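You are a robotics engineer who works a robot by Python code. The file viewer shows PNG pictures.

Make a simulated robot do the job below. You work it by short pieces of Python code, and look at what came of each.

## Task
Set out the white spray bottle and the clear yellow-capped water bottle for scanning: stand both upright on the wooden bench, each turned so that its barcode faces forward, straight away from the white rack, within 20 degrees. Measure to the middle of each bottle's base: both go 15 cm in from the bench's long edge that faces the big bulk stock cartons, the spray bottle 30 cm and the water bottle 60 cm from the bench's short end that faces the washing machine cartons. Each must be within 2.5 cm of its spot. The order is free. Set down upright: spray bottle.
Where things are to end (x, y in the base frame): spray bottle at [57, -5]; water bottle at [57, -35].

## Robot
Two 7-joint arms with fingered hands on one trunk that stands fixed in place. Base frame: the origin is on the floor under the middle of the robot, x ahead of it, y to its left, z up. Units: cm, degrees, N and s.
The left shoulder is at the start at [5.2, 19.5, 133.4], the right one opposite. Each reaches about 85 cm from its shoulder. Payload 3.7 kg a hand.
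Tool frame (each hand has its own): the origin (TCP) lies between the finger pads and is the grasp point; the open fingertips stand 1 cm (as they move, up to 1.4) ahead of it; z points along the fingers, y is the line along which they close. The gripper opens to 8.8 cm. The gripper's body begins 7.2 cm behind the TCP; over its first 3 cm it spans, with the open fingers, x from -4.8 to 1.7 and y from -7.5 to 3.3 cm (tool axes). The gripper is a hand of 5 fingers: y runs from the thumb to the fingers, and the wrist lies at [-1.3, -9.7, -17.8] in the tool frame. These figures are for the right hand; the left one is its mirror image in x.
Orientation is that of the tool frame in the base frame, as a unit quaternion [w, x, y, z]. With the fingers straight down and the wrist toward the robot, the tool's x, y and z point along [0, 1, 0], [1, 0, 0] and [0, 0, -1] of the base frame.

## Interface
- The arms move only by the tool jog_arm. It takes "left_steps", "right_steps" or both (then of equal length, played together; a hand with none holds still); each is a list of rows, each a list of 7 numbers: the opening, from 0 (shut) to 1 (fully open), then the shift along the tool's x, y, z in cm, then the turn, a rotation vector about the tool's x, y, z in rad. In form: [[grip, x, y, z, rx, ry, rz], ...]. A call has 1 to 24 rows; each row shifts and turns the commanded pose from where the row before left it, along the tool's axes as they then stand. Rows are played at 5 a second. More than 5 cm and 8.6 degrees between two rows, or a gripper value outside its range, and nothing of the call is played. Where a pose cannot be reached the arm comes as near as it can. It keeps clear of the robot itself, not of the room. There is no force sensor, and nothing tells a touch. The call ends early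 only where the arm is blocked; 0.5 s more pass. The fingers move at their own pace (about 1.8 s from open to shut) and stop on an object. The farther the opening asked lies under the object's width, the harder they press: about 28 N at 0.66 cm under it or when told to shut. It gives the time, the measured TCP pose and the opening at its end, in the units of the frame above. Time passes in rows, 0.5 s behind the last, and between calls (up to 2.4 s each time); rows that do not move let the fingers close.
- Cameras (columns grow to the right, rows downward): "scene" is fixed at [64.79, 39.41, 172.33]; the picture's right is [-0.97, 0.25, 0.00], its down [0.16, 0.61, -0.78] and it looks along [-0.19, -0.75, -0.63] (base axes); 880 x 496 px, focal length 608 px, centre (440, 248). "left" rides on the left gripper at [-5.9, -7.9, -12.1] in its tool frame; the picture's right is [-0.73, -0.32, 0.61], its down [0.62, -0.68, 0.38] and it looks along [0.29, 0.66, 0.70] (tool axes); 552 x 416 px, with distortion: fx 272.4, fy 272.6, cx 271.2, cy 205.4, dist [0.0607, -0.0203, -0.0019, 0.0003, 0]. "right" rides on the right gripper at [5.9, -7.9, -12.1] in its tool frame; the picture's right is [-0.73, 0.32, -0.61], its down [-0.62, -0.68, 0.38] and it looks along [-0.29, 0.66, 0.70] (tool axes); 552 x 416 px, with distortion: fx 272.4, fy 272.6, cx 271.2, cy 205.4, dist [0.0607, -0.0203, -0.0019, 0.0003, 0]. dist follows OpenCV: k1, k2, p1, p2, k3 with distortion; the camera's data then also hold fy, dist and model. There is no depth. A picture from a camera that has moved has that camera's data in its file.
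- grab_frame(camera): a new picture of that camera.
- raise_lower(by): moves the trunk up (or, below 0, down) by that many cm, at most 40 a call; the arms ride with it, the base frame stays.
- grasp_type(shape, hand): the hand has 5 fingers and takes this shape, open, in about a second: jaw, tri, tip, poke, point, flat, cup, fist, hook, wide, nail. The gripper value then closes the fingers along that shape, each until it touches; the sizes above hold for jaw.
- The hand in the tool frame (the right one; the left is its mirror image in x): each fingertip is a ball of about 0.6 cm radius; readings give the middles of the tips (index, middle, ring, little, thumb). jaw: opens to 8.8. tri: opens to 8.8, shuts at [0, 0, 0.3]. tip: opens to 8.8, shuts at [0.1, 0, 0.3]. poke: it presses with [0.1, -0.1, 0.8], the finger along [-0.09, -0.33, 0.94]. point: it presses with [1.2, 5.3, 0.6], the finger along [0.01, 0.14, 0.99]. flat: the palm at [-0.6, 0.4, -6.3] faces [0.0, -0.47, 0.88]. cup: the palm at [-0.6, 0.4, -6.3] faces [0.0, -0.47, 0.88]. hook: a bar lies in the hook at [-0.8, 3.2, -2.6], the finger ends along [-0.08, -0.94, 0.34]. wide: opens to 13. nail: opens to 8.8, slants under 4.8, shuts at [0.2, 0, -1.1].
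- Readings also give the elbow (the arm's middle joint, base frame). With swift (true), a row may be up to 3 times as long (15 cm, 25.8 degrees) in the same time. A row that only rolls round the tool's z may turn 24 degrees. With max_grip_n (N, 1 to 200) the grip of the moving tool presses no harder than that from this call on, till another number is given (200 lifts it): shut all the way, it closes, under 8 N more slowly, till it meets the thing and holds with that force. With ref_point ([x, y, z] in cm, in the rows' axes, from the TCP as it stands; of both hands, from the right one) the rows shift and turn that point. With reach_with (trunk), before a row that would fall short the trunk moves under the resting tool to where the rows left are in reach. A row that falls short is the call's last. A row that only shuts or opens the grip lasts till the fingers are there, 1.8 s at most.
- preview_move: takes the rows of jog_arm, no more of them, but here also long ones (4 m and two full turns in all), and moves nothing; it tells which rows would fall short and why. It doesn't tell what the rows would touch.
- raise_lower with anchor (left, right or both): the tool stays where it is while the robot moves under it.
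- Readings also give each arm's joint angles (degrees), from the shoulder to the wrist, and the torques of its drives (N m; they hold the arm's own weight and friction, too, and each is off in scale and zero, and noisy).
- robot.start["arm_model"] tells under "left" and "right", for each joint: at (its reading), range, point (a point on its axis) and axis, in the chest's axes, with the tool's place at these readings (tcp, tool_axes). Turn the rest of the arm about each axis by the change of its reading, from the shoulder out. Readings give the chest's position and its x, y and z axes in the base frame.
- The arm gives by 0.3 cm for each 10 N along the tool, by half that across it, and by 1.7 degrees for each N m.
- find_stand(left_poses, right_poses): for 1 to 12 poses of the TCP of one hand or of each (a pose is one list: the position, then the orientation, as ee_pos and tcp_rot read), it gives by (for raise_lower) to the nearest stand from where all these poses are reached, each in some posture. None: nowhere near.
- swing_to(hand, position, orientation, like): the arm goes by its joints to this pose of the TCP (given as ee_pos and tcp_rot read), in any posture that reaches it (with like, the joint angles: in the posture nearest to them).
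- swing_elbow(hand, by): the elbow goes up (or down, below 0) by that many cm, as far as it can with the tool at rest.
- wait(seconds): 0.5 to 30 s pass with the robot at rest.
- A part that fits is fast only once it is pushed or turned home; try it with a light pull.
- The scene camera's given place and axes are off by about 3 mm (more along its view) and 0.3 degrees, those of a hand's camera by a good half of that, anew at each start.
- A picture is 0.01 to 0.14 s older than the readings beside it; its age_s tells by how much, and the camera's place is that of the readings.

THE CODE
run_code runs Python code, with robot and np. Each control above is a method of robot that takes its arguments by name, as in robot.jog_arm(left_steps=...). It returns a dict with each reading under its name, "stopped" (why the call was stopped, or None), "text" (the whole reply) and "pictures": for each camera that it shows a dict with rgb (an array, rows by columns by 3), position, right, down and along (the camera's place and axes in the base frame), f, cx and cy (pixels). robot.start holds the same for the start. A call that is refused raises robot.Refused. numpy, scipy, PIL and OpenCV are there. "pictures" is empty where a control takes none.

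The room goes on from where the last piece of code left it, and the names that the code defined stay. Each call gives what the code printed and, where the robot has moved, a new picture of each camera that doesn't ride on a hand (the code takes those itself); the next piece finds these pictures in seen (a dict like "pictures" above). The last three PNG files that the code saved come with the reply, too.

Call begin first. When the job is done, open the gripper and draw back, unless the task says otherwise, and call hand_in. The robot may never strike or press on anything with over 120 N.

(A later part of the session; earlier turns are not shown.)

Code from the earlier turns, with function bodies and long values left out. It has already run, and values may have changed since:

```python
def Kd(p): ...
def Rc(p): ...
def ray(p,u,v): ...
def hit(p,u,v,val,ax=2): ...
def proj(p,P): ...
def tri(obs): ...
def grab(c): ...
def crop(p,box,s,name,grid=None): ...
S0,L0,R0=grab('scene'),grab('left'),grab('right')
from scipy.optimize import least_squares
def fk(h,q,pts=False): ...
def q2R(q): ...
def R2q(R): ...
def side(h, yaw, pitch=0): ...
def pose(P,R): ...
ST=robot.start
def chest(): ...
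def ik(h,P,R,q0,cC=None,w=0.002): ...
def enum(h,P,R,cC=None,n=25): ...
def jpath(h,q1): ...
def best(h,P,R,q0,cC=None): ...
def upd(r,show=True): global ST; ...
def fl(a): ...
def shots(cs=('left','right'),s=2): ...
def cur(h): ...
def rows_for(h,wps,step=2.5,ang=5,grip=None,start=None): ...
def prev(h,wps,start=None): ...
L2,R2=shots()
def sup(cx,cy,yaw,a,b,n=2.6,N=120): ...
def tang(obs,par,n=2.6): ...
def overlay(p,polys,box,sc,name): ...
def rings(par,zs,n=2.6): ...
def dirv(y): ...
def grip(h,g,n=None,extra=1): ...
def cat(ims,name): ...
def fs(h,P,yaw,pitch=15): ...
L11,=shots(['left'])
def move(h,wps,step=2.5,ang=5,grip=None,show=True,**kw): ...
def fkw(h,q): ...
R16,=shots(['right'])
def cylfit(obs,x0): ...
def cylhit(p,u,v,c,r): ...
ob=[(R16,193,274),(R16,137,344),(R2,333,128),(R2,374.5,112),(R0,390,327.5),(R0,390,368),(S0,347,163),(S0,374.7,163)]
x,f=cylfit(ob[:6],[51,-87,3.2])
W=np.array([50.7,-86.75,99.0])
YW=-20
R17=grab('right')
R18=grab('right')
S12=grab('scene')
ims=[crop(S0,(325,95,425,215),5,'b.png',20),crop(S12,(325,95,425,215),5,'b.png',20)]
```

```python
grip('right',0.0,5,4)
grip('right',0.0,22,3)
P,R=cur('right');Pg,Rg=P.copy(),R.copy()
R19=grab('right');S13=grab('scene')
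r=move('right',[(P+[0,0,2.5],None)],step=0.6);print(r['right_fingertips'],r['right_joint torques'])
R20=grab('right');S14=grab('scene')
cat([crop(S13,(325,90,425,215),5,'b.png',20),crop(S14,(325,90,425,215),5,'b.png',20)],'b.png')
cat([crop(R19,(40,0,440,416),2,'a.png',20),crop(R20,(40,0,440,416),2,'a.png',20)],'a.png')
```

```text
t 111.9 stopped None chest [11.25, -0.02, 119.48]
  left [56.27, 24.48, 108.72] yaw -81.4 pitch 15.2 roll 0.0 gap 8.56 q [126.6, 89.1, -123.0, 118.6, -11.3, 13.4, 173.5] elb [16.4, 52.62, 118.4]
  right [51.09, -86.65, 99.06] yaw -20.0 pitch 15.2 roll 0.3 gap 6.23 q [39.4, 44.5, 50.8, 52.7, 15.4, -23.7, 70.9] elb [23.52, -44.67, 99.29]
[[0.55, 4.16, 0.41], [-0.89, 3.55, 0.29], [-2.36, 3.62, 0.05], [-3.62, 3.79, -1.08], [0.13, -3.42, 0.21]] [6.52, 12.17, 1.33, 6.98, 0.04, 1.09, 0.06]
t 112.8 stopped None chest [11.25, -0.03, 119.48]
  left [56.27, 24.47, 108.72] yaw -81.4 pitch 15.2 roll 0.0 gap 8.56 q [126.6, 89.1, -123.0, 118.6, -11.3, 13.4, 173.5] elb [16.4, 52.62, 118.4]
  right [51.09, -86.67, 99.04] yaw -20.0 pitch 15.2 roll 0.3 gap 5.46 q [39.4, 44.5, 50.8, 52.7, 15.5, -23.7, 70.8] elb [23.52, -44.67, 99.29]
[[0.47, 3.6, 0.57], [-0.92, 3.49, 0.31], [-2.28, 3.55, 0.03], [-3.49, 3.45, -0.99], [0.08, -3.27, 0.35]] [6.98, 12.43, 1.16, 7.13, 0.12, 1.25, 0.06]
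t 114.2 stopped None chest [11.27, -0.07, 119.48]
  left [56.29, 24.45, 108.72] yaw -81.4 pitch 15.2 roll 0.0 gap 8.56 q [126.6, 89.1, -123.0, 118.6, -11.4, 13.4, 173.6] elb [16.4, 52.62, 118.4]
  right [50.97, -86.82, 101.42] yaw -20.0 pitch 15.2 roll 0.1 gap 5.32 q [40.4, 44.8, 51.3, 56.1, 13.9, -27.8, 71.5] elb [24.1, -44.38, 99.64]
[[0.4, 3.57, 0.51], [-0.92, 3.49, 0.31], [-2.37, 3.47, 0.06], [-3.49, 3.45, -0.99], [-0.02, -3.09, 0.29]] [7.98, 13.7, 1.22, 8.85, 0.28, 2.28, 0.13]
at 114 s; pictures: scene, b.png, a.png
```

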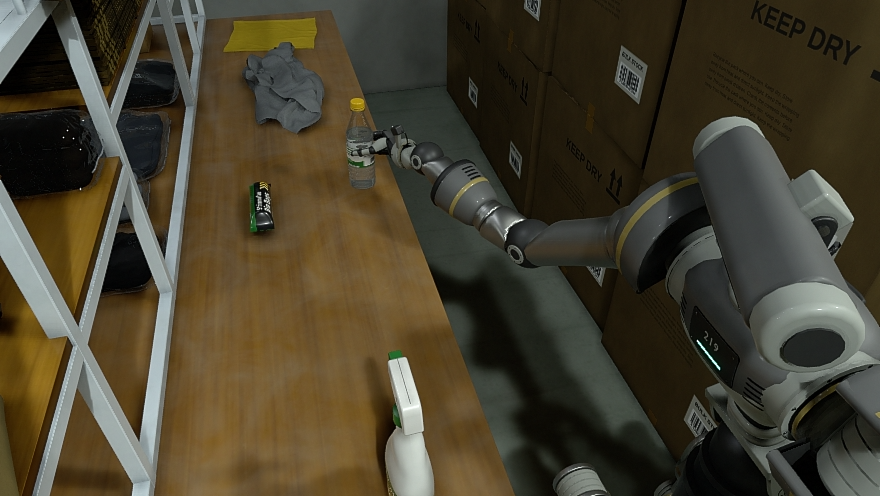

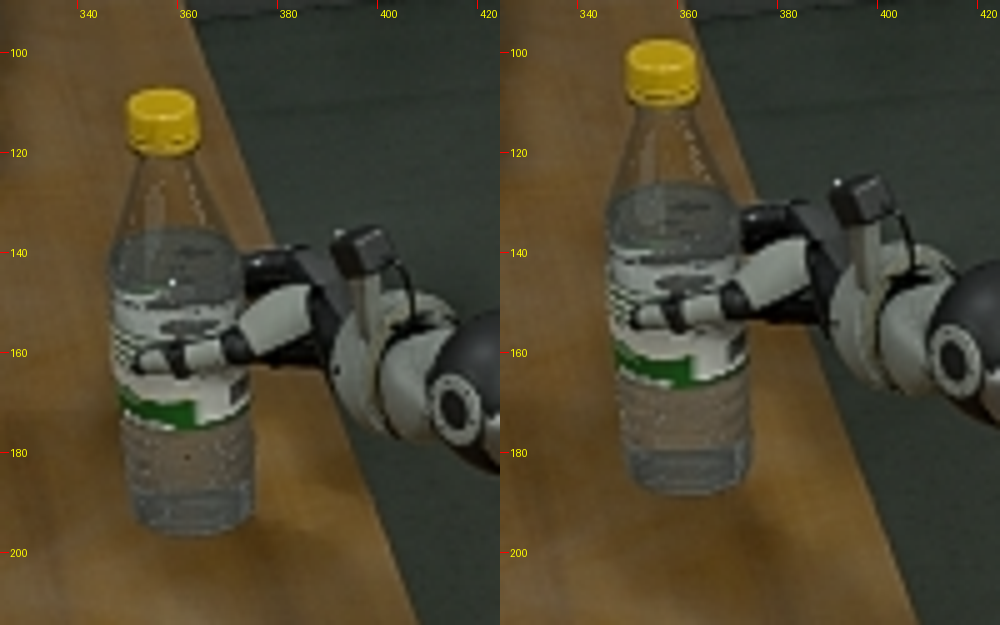

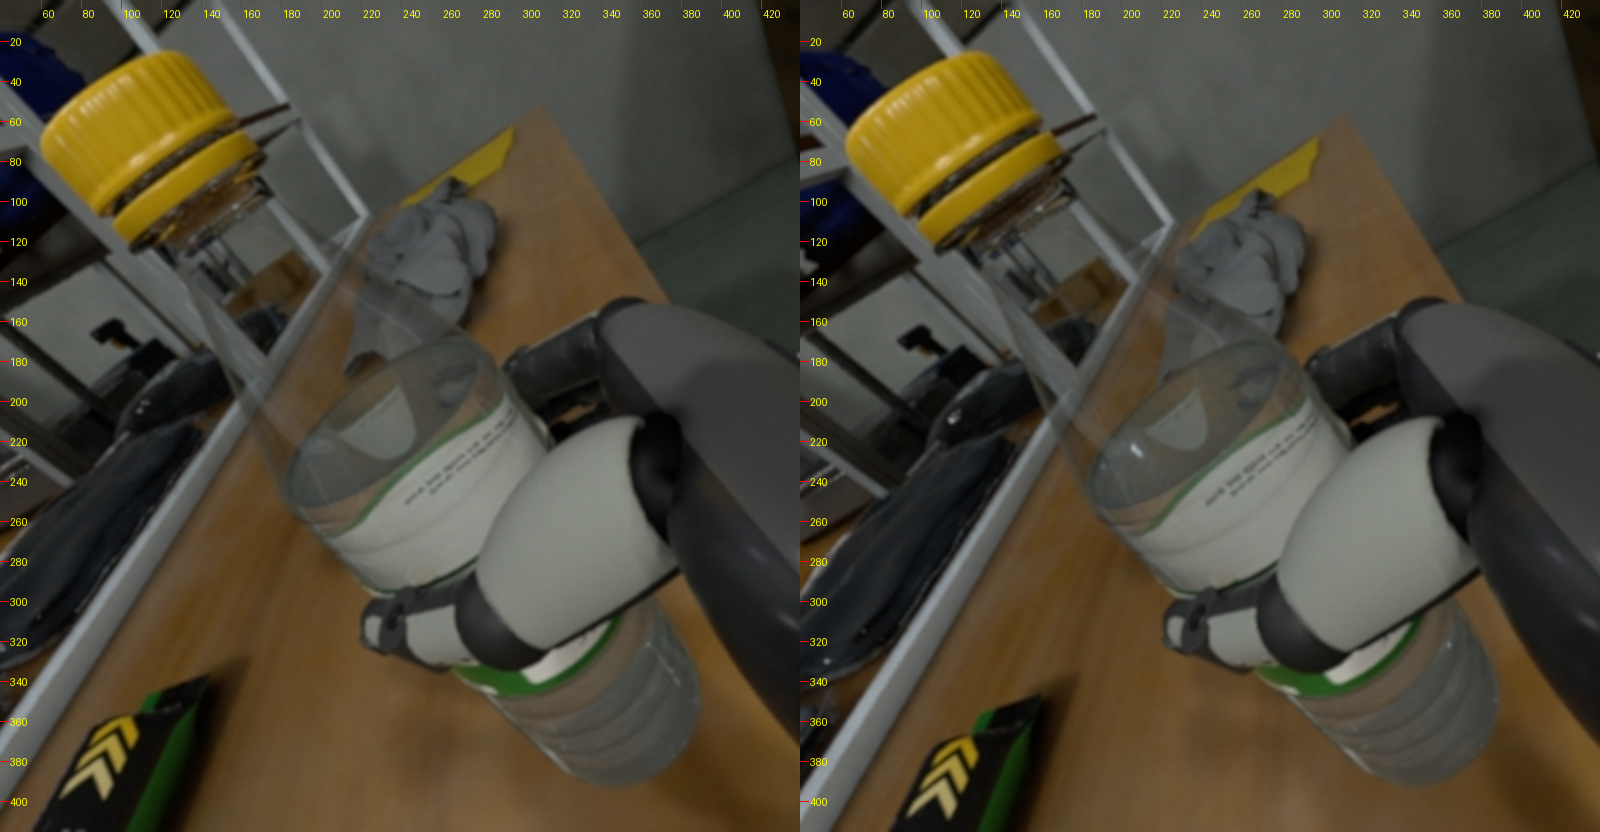

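```python
move('right',[([54,-75,103],side('right',-10,15)),([57,-52,103],side('right',8,15))],step=1.6,ang=3)
upd(robot.raise_lower(by=9,anchor='right'))
Tw=np.array([57,-35,0.])+0.5*dirv(16)-0.3*np.array([np.sin(np.radians(16)),-np.cos(np.radians(16)),0]);print(Tw)
prev('right',[(Tw+[0,0,102],side('right',16,15)),(Tw+[0,0,98.9],None),(Tw+[0,0,99.5]-8*dirv(16),None),(Tw+[0,0,102]-12*dirv(16),None)])
R21,=shots(['right'])
```

```text
t 119.3 stopped None chest [11.26, -0.07, 119.49]
  left [56.3, 24.44, 108.71] yaw -81.4 pitch 15.3 roll -0.1 gap 8.56 q [126.5, 89.1, -123.0, 118.5, -11.1, 13.4, 173.3] elb [16.4, 52.62, 118.4]
  right [57.06, -51.84, 103.17] yaw 8.0 pitch 14.9 roll 0.1 gap 5.25 q [21.9, 15.2, 40.7, 119.1, 16.7, -55.2, 76.2] elb [18.83, -30.21, 87.61]
t 121.3 stopped None chest [5.12, -0.11, 128.11]
  left [56.34, 24.34, 117.48] yaw -81.6 pitch 15.1 roll 0.2 gap 8.56 q [91.8, 79.3, -99.5, 106.5, -8.5, 15.7, 172.2] elb [16.35, 51.71, 127.04]
  right [56.97, -51.9, 103.02] yaw 8.0 pitch 15.0 roll 0.1 gap 5.29 q [13.7, 10.1, 36.6, 100.6, 13.4, -36.9, 70.7] elb [14.93, -27.32, 96.39]
[ 57.4  -34.57   0.  ]
every row is in reach
right fingertips at the last pose, as now bent (base frame): [[47.4, -41.2, 102.4], [46.9, -41.2, 101.0], [46.2, -41.4, 99.7], [45.0, -41.7, 98.9], [45.3, -34.8, 102.0]]
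at 121 s; pictures: scene, right.png
```

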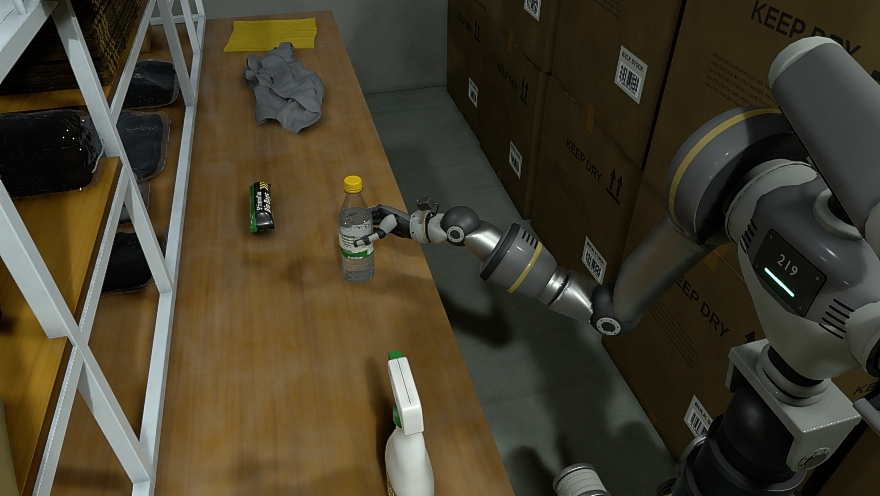

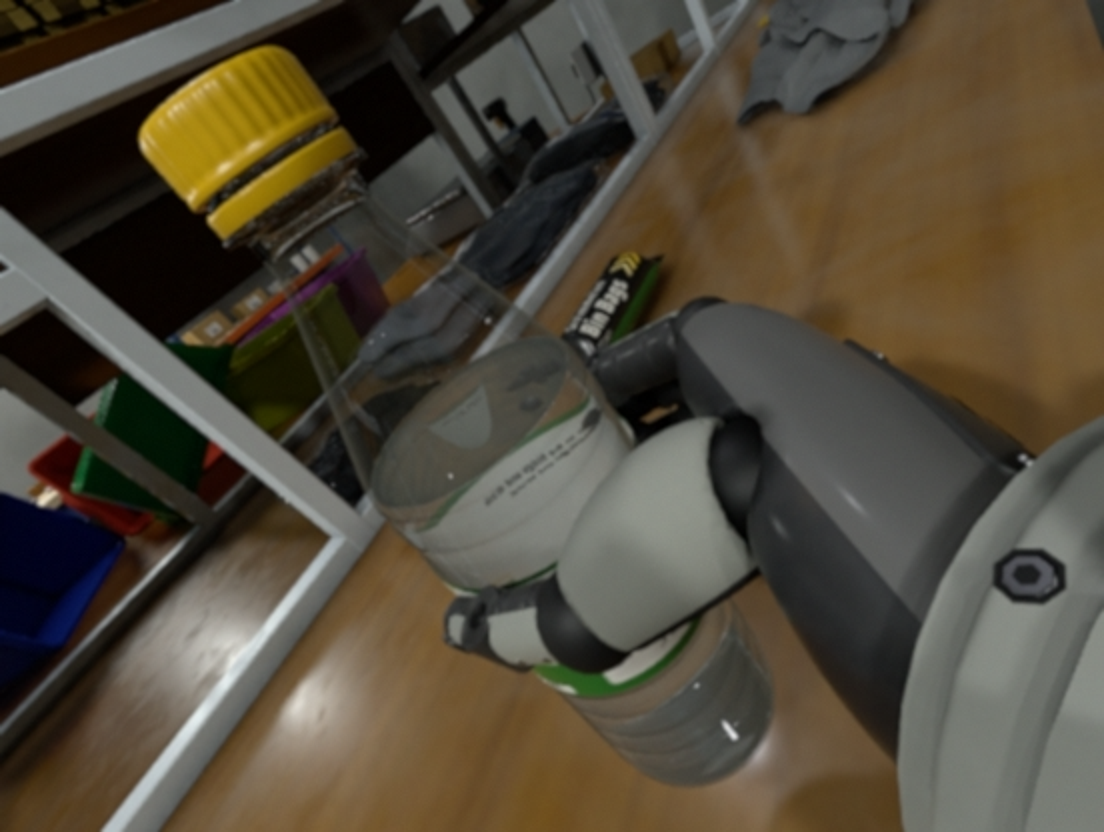

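```python
move('right',[(Tw+[0,0,102],side('right',16,15))],step=1.4,ang=3);print(ST['right_joint torques'])
for z in (100,99.4,99.1):
    r=move('right',[(Tw+[0,0,z],side('right',16,15))],step=0.5,show=False);print(r['right_ee_pos'],r['right_joint torques'],r['right_elbow'])
R22,=shots(['right']);S15=grab('scene');crop(S15,(320,200,460,360),5,'b.png',20)
```

```text
t 124.5 stopped None chest [5.07, 0.03, 128.22]
  left [56.33, 24.36, 117.53] yaw -81.6 pitch 15.1 roll 0.2 gap 8.56 q [91.6, 79.2, -99.4, 106.4, -8.3, 15.7, 171.9] elb [15.95, 51.44, 126.99]
  right [57.51, -34.54, 101.94] yaw 16.1 pitch 15.1 roll -0.2 gap 5.29 q [1.9, 12.6, 10.0, 114.6, -13.8, -40.2, 106.7] elb [8.65, -27.12, 95.69]
[7.33, 3.97, 2.64, 8.13, -0.41, 2.02, 0.11]
[57.21, -34.64, 99.97] [7.87, 4.48, 3.33, 9.0, -0.33, 1.83, 0.09] [8.07, -27.1, 95.45]
[57.33, -34.54, 99.54] [6.96, 3.99, 3.1, 8.48, -0.45, 2.05, 0.14] [8.04, -26.71, 95.36]
[57.5, -34.62, 99.28] [6.02, 3.21, 2.25, 6.53, -0.27, 0.78, 0.04] [8.29, -26.6, 95.52]
at 127 s; pictures: scene, right.png, b.png
```

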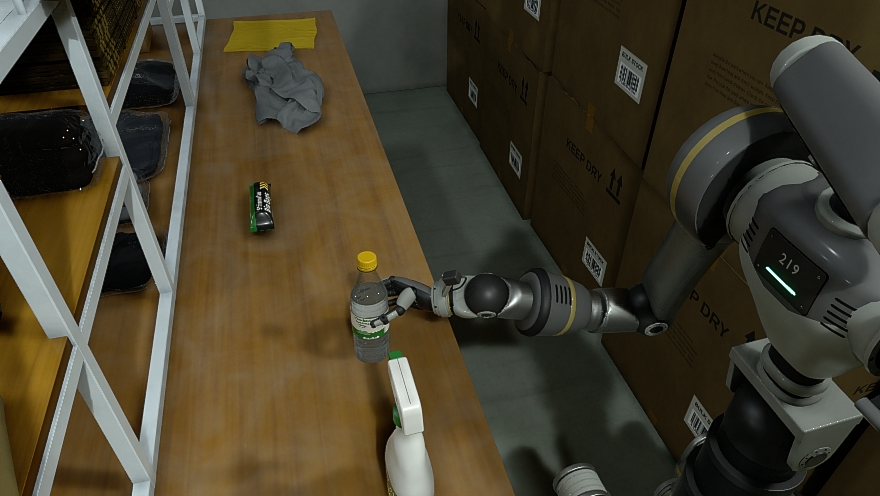

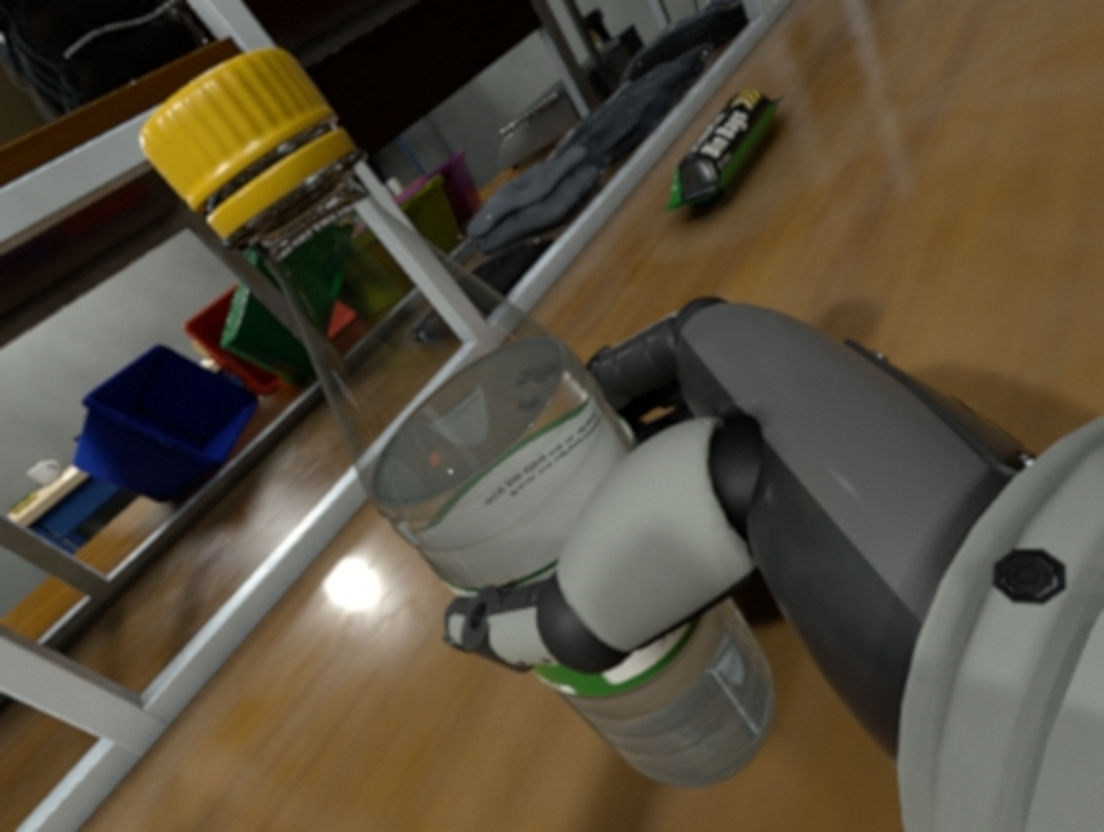

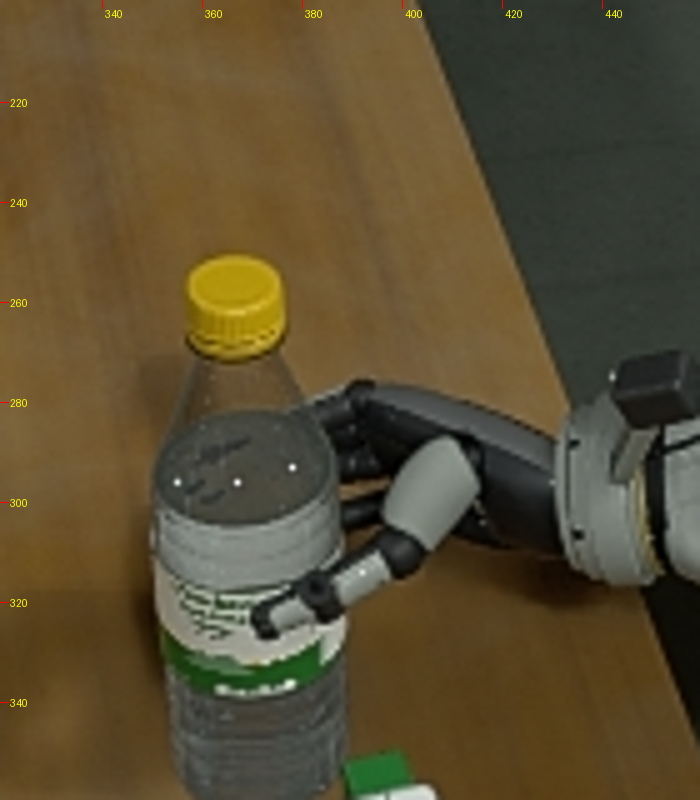

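```python
grip('right',0.0,3,3)
grip('right',0.8,5,2)
grip('right',1.0,28,3)
R23=grab('right')
P,R=cur('right')
move('right',[(P-7*dirv(16)+[0,0,0.3],None)],step=0.9)
R24=grab('right')
move('right',[(P-14*dirv(16)+[0,0,2],side('right',16,15))],step=1.5)
R25,=shots(['right']);S16=grab('scene')
overlay(R25,rings([57,-35,0,3.2,3.2],[88.7,95,100,102],n=2),(0,150,280,416),4,'a.png')
```

```text
t 128.4 stopped None chest [5.03, 0.05, 128.25]
  left [56.31, 24.37, 117.52] yaw -81.6 pitch 15.1 roll 0.2 gap 8.56 q [91.4, 79.2, -99.3, 106.4, -8.2, 15.7, 171.8] elb [15.95, 51.44, 126.99]
  right [57.5, -34.59, 99.23] yaw 16.1 pitch 14.7 roll 0.3 gap 5.98 q [0.6, 11.3, 10.0, 110.2, -16.9, -34.1, 109.1] elb [8.29, -26.6, 95.52]
[[0.52, 4.23, 0.43], [-1.01, 3.55, 0.42], [-2.38, 3.48, 0.03], [-3.5, 3.45, -0.98], [-0.07, -3.28, 0.12]] [4.99, 4.08, 2.63, 6.12, -0.16, 0.51, 0.08]
t 130.3 stopped None chest [5.02, 0.04, 128.25]
  left [56.32, 24.54, 117.59] yaw -81.6 pitch 15.1 roll 0.2 gap 8.56 q [91.4, 79.2, -99.3, 106.4, -8.2, 15.7, 171.8] elb [15.95, 51.44, 126.99]
  right [57.45, -34.53, 99.01] yaw 16.0 pitch 14.8 roll 0.2 gap 7.01 q [0.6, 11.2, 10.0, 110.1, -16.9, -34.0, 109.1] elb [8.29, -26.6, 95.52]
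[[0.52, 4.23, 0.43], [-0.88, 4.05, 0.39], [-2.4, 4.21, 0.01], [-3.51, 3.96, -1.23], [-0.01, -4.17, 0.2]] [5.78, 3.22, 2.29, 7.05, -0.2, 0.93, 0.02]
t 136.0 stopped None chest [5.02, 0.04, 128.25]
  left [56.32, 24.54, 117.59] yaw -81.6 pitch 15.1 roll 0.2 gap 8.56 q [91.4, 79.2, -99.3, 106.4, -8.2, 15.7, 171.8] elb [15.95, 51.44, 126.99]
  right [57.45, -34.53, 99.01] yaw 16.0 pitch 14.8 roll 0.2 gap 8.32 q [0.6, 11.2, 10.0, 110.1, -16.9, -34.0, 109.1] elb [8.29, -26.6, 95.52]
[[0.41, 4.89, 0.13], [-1.0, 4.96, 0.44], [-2.36, 5.06, 0.03], [-3.66, 4.8, -1.58], [0.04, -4.98, 0.15]] [5.54, 3.41, 2.31, 6.48, -0.21, 0.95, 0.07]
t 137.9 stopped None chest [4.98, 0.0, 128.16]
  left [56.29, 24.53, 117.62] yaw -81.6 pitch 15.1 roll 0.2 gap 8.56 q [91.4, 79.2, -99.3, 106.4, -8.2, 15.7, 171.8] elb [15.95, 51.44, 126.99]
  right [50.89, -36.42, 99.41] yaw 16.0 pitch 14.9 roll 0.4 gap 8.32 q [-11.6, 14.4, 14.3, 120.0, -13.1, -33.2, 111.2] elb [1.07, -28.58, 96.46]
t 139.4 stopped None chest [5.03, 0.01, 128.15]
  left [56.33, 24.53, 117.58] yaw -81.6 pitch 15.1 roll 0.2 gap 8.56 q [91.4, 79.2, -99.3, 106.4, -8.2, 15.7, 171.8] elb [15.95, 51.44, 126.99]
  right [43.8, -38.35, 100.95] yaw 15.7 pitch 15.2 roll 0.0 gap 8.32 q [-24.9, 16.4, 21.3, 129.9, -7.9, -32.1, 113.1] elb [-5.61, -30.25, 98.92]
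at 139 s; pictures: scene, right.png, a.png
```

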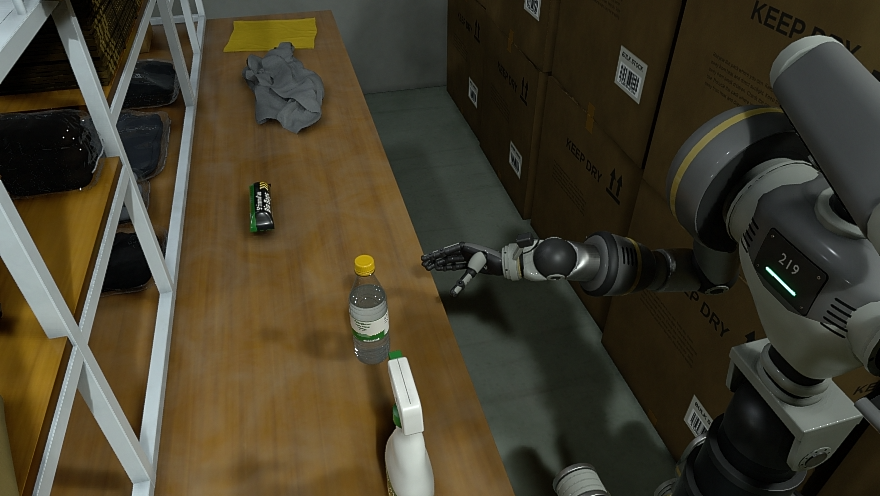

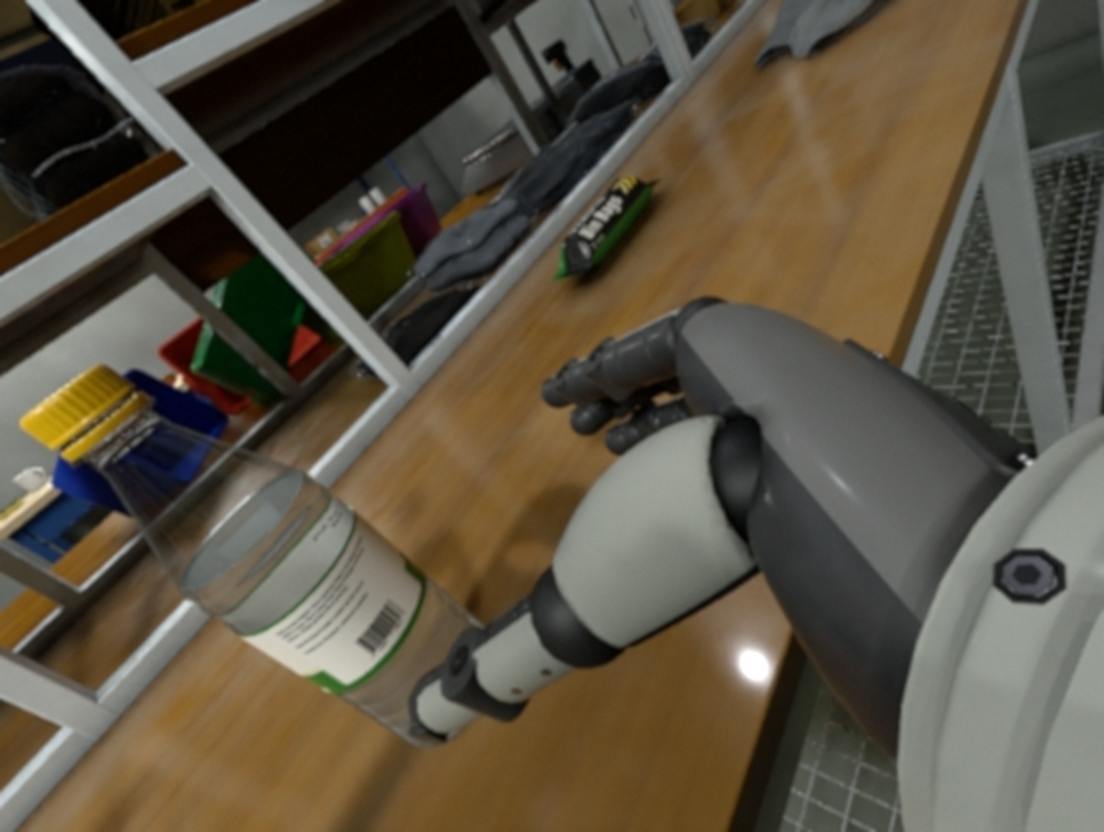

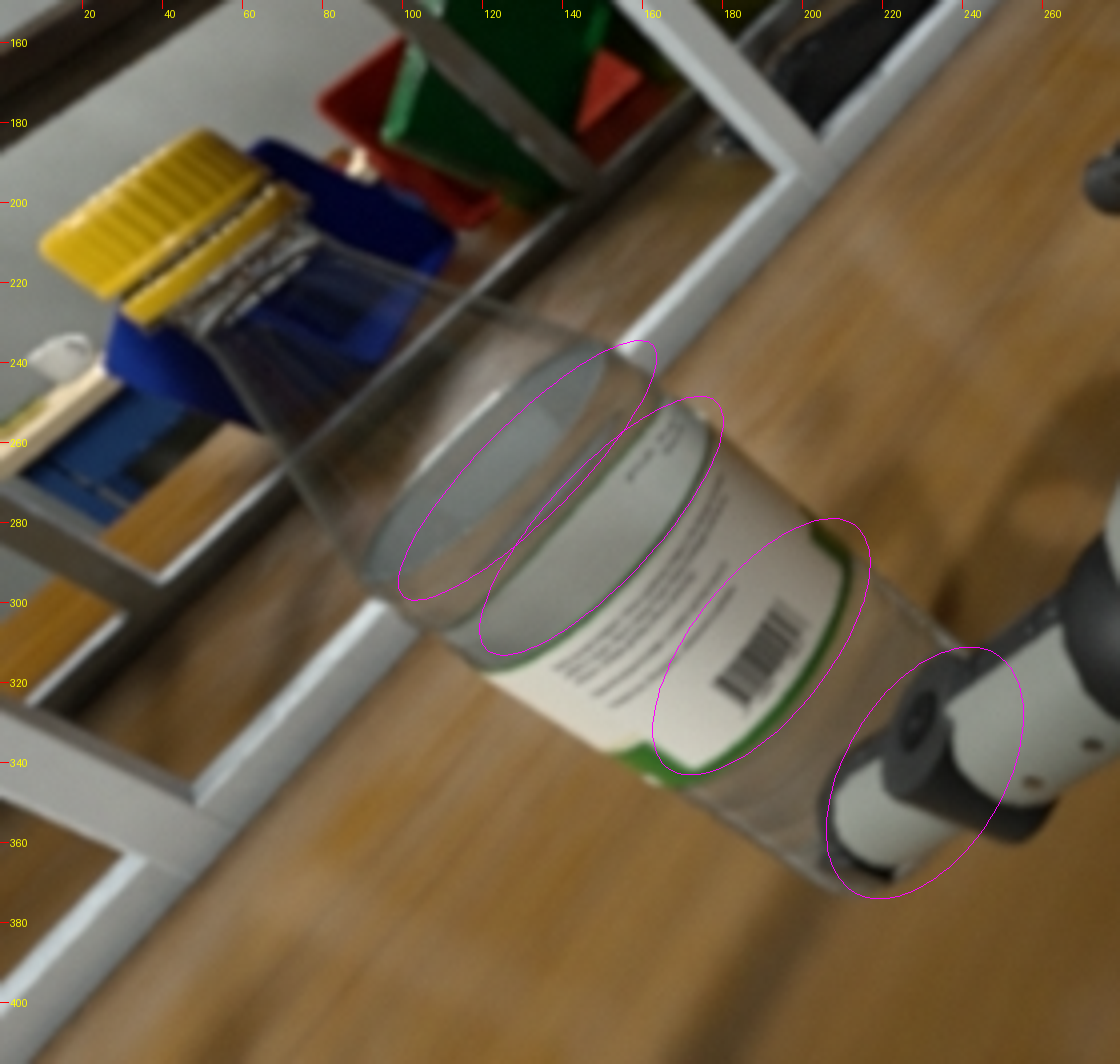

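```python
x,f=cylfit([(R25,192,268),(R25,137,328.5)],[57,-35,3.2]) if False else (None,None)
s=least_squares(lambda x:tang([(R25,192,268),(R25,137,328.5),(S16,350.5,312),(S16,388.5,312)],[x[0],x[1],0,3.2,3.2],n=2),[57,-35]);print('water centre',s.x,s.fun)
print('barcode',cylhit(R25,189.5,313,s.x,3.2))
print('cap',tri([(R25,42,205),(S16,365,264)]))
w=[([41,-38,106],side('right',40,15)),([42,-27,106],side('right',75,15))]
prev('right',w)
move('right',w,step=2,ang=5)
R26,=shots(['right'])
overlay(R26,rings([57,-5,-90,5.3,3.0],[88.7,98.4]),(60,140,300,380),4,'a.png')
```

```text
water centre [ 58.15 -34.66] [ 0.12  0.12 -0.01 -0.04]
barcode (array([ 54.95, -34.59,  95.97]), np.float64(178.72305705509757))
cap (array([ 58.11, -34.71, 109.57]), [0.19, 0.19])
every row is in reach
right fingertips at the last pose, as now bent (base frame): [[46.9, -28.1, 106.5], [46.8, -28.3, 105.0], [46.7, -29.0, 103.8], [46.0, -30.7, 103.0], [37.2, -25.7, 106.1]]
t 142.2 stopped None chest [5.01, 0.02, 128.15]
  left [56.32, 24.55, 117.59] yaw -81.6 pitch 15.1 roll 0.2 gap 8.56 q [91.5, 79.2, -99.3, 106.4, -8.2, 15.7, 171.8] elb [15.95, 51.44, 126.99]
  right [41.83, -27.13, 106.09] yaw 75.1 pitch 14.4 roll -0.1 gap 8.31 q [-57.9, 75.5, 29.4, 123.1, 23.9, 14.7, 119.0] elb [1.96, -52.05, 122.46]
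at 142 s; pictures: scene, right.png, a.png
```

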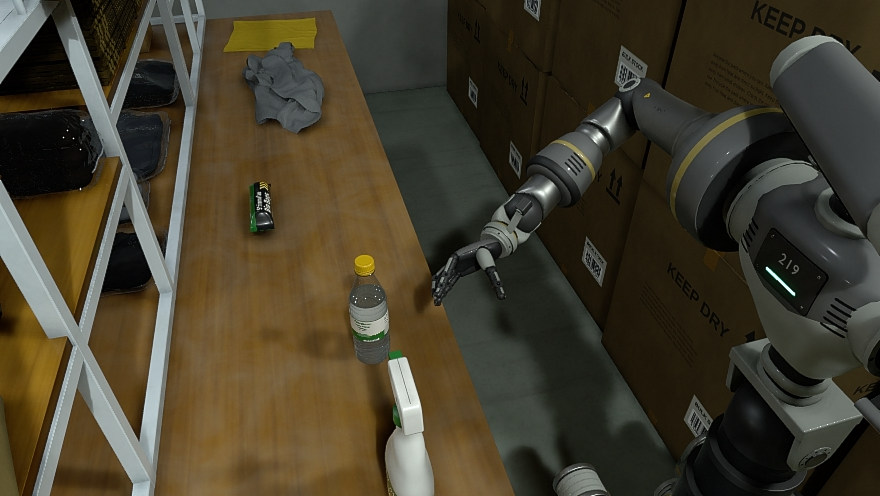

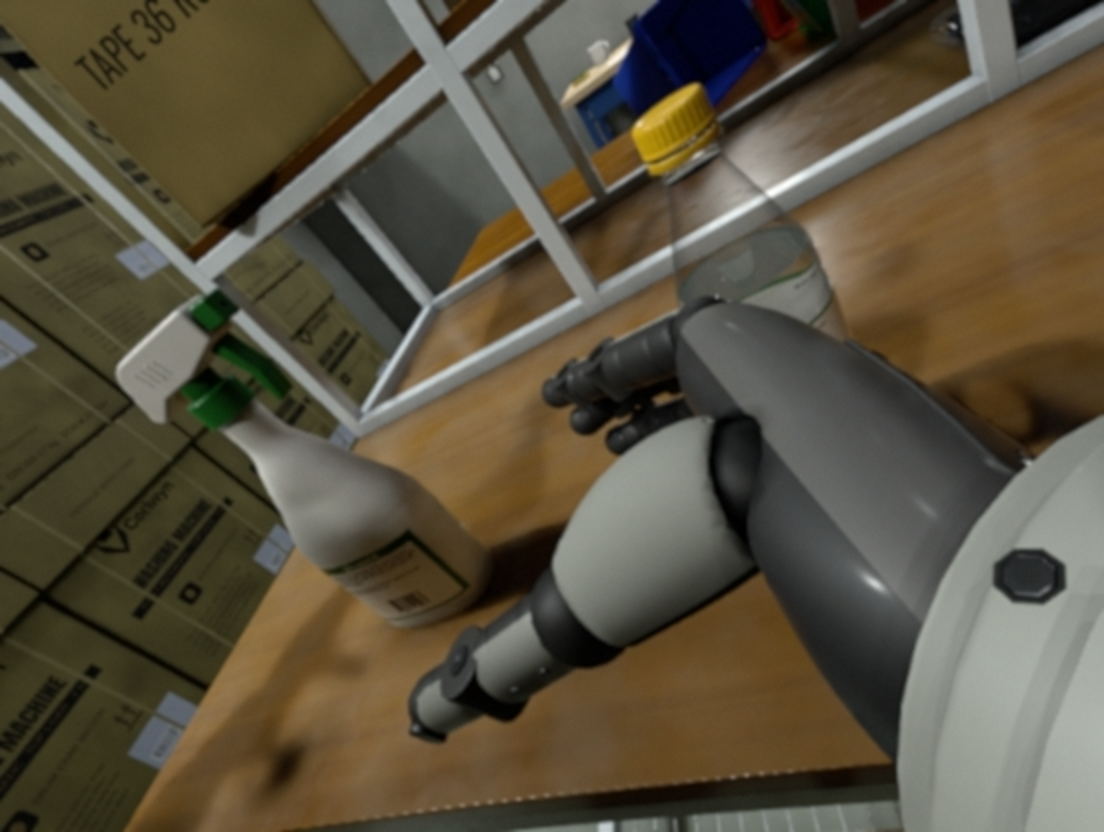

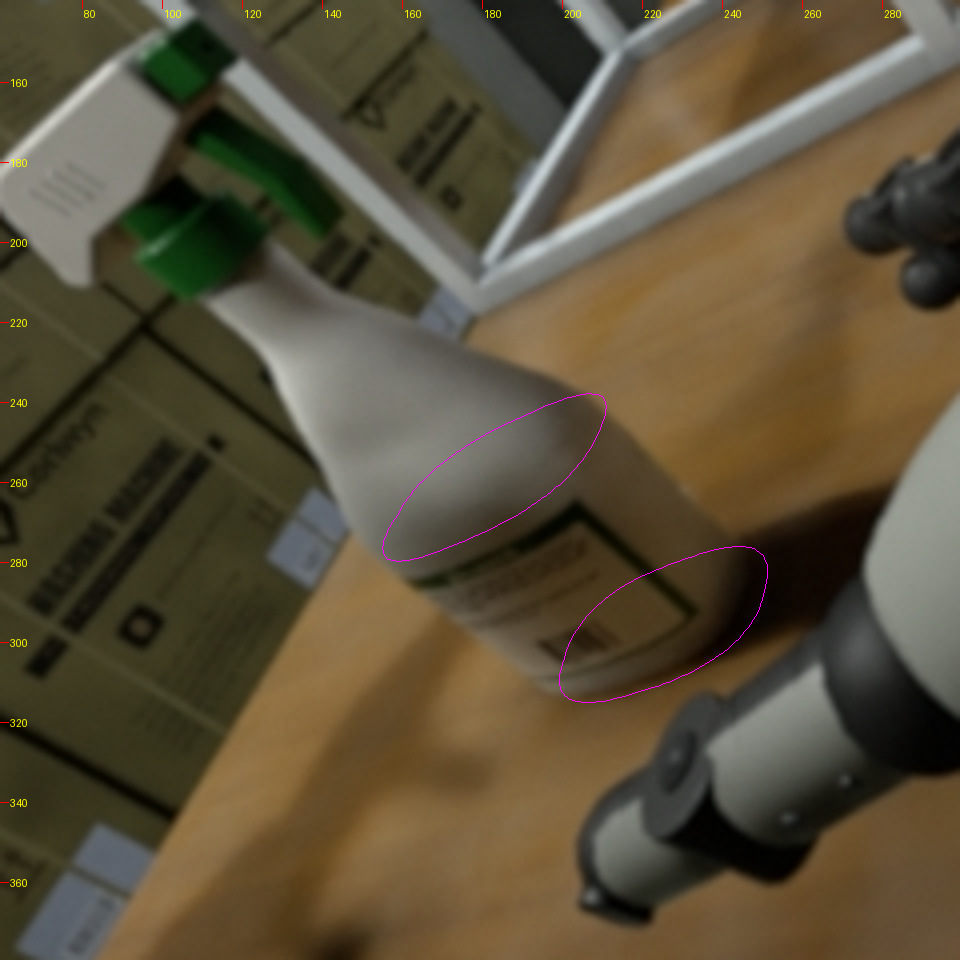

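```python
print('water cap, hand views',tri([(R25,42,205),(R26,338.5,64)]))
print('spray collar',tri([(R26,109,202),(L11,451,191)]))
move('right',[([38,-42,110],side('right',45,15))],step=2,ang=5)
upd(robot.wait(seconds=3))
S17=grab('scene')
cat([crop(S16,(320,230,470,496),3,'b.png',20),crop(S17,(320,230,470,496),3,'b.png',20)],'b.png')
cat([crop(S0,(200,10,345,185),4,'a.png',20),crop(S17,(200,10,345,245),4,'a.png',20)],'a.png')
```

```text
water cap, hand views (array([ 57.58, -34.61, 109.42]), [0.04, 0.04])
spray collar (array([ 56.89,  -4.23, 110.48]), [0.05, 0.05])
SHORT by 1.1 t: 144.1
left_ee_pos: [56.33, 24.55, 117.6]
left_tcp_rot: [0.461, 0.52, 0.6, -0.397]
left_finger_gap: 8.56
left_shape: jaw
left_fingertips: [[-0.48, 4.76, 0.36], [0.88, 5.04, 0.44], [2.25, 4.98, -0.02], [3.76, 4.72, -1.57], [0.08, -5.02, 0.08]]
left_joint angles: [92.7, 79.5, -99.9, 106.9, -9.3, 15.7, 173.2]
left_joint torques: [10.72, 0.44, 8.75, 0.92, 0.1, -0.07, 0.05]
left_elbow: [15.88, 51.56, 126.85]
right_ee_pos: [38.54, -41.05, 109.65]
right_tcp_rot: [-0.24, 0.724, 0.317, 0.564]
right_finger_gap: 8.31
right_shape: jaw
right_fingertips: [[0.41, 4.89, 0.13], [-1.0, 4.96, 0.44], [-2.36, 5.
t 144.1 stopped None chest [5.14, -0.02, 127.87]
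  left [56.33, 24.55, 117.6] yaw -81.6 pitch 15.1 roll 0.2 gap 8.56 q [92.7, 79.5, -99.9, 106.9, -9.3, 15.7, 173.2] elb [15.88, 51.56, 126.85]
  right [38.54, -41.05, 109.65] yaw 46.7 pitch 14.4 roll 0.6 gap 8.31 q [-67.4, 50.6, 51.6, 127.3, -22.0, 4.5, 167.7] elb [-10.6, -46.75, 120.11]
t 147.1 stopped None chest [5.12, -0.02, 127.87]
  left [56.31, 24.55, 117.61] yaw -81.6 pitch 15.1 roll 0.2 gap 8.56 q [92.7, 79.5, -99.9, 106.9, -9.3, 15.7, 173.2] elb [15.88, 51.56, 126.85]
  right [38.53, -41.01, 109.65] yaw 46.7 pitch 14.4 roll 0.6 gap 8.31 q [-67.3, 50.6, 51.5, 127.3, -21.9, 4.5, 167.7] elb [-10.57, -46.54, 119.94]
at 147 s; pictures: scene, b.png, a.png
```

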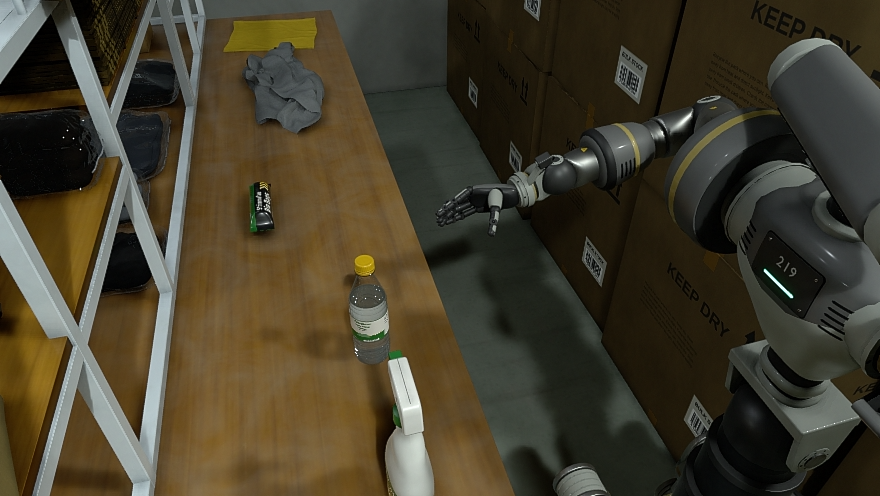

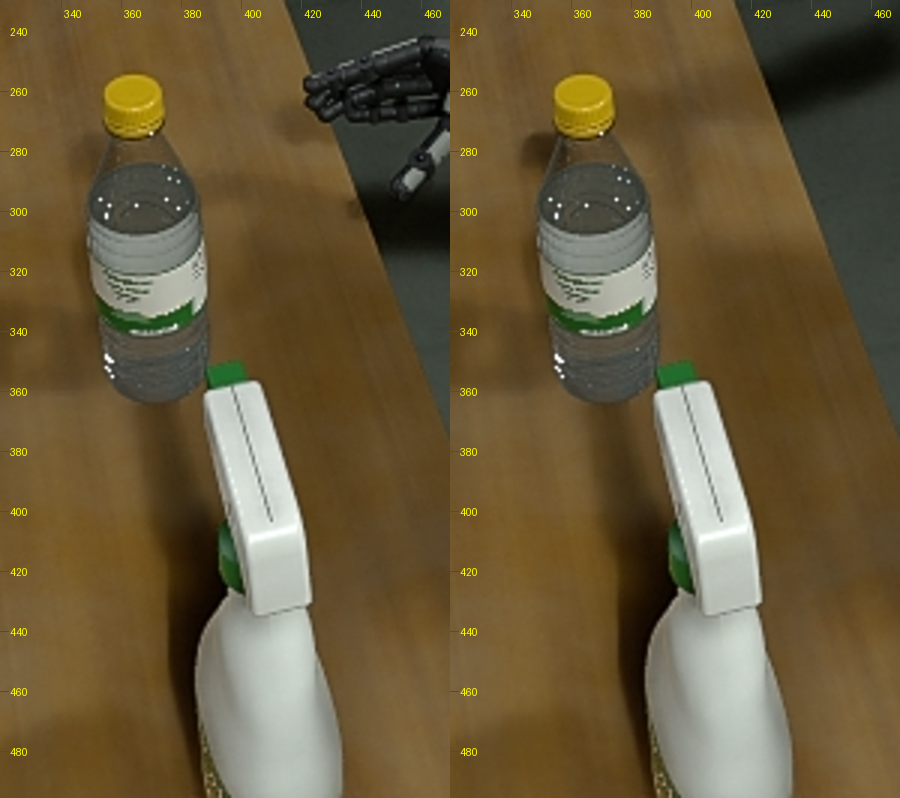

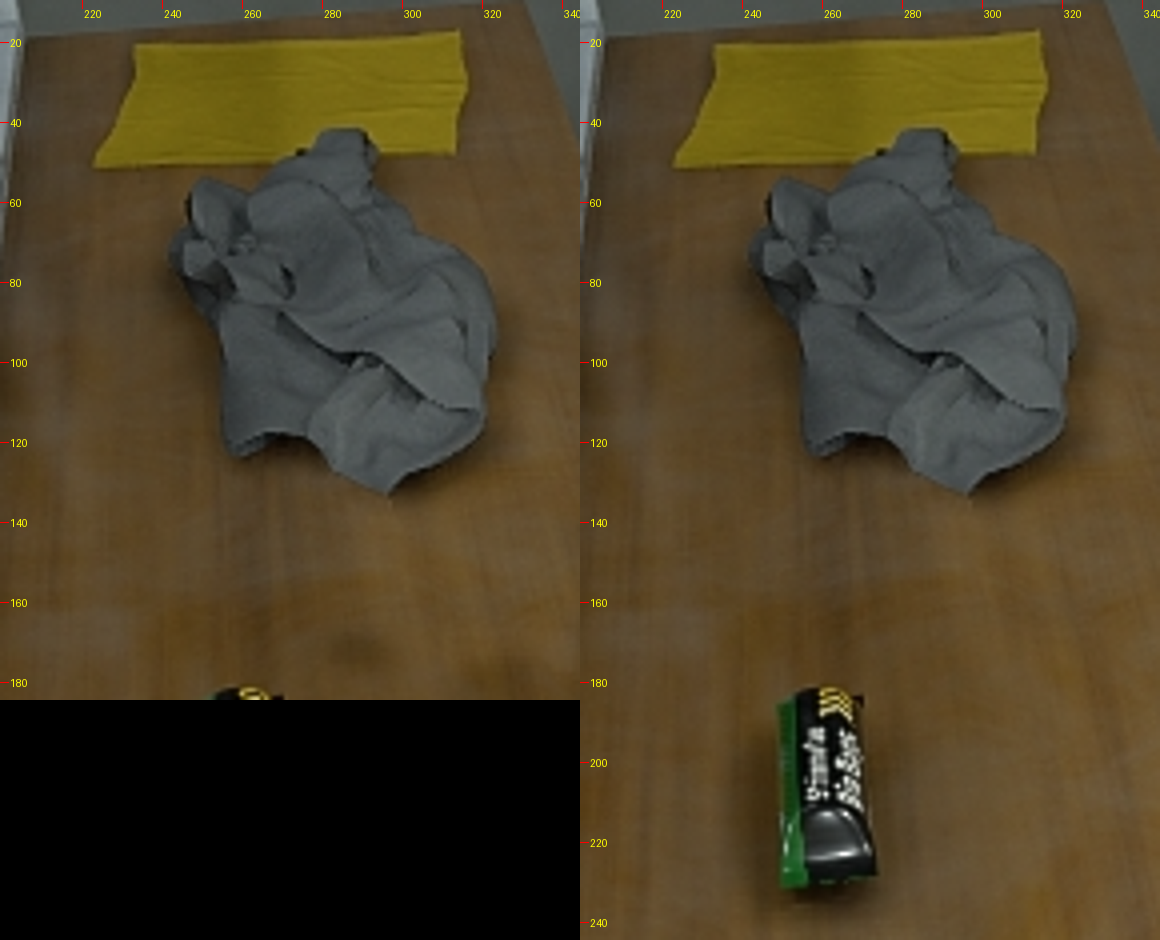

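Request:
hand_in()

```text
Handed in.
```

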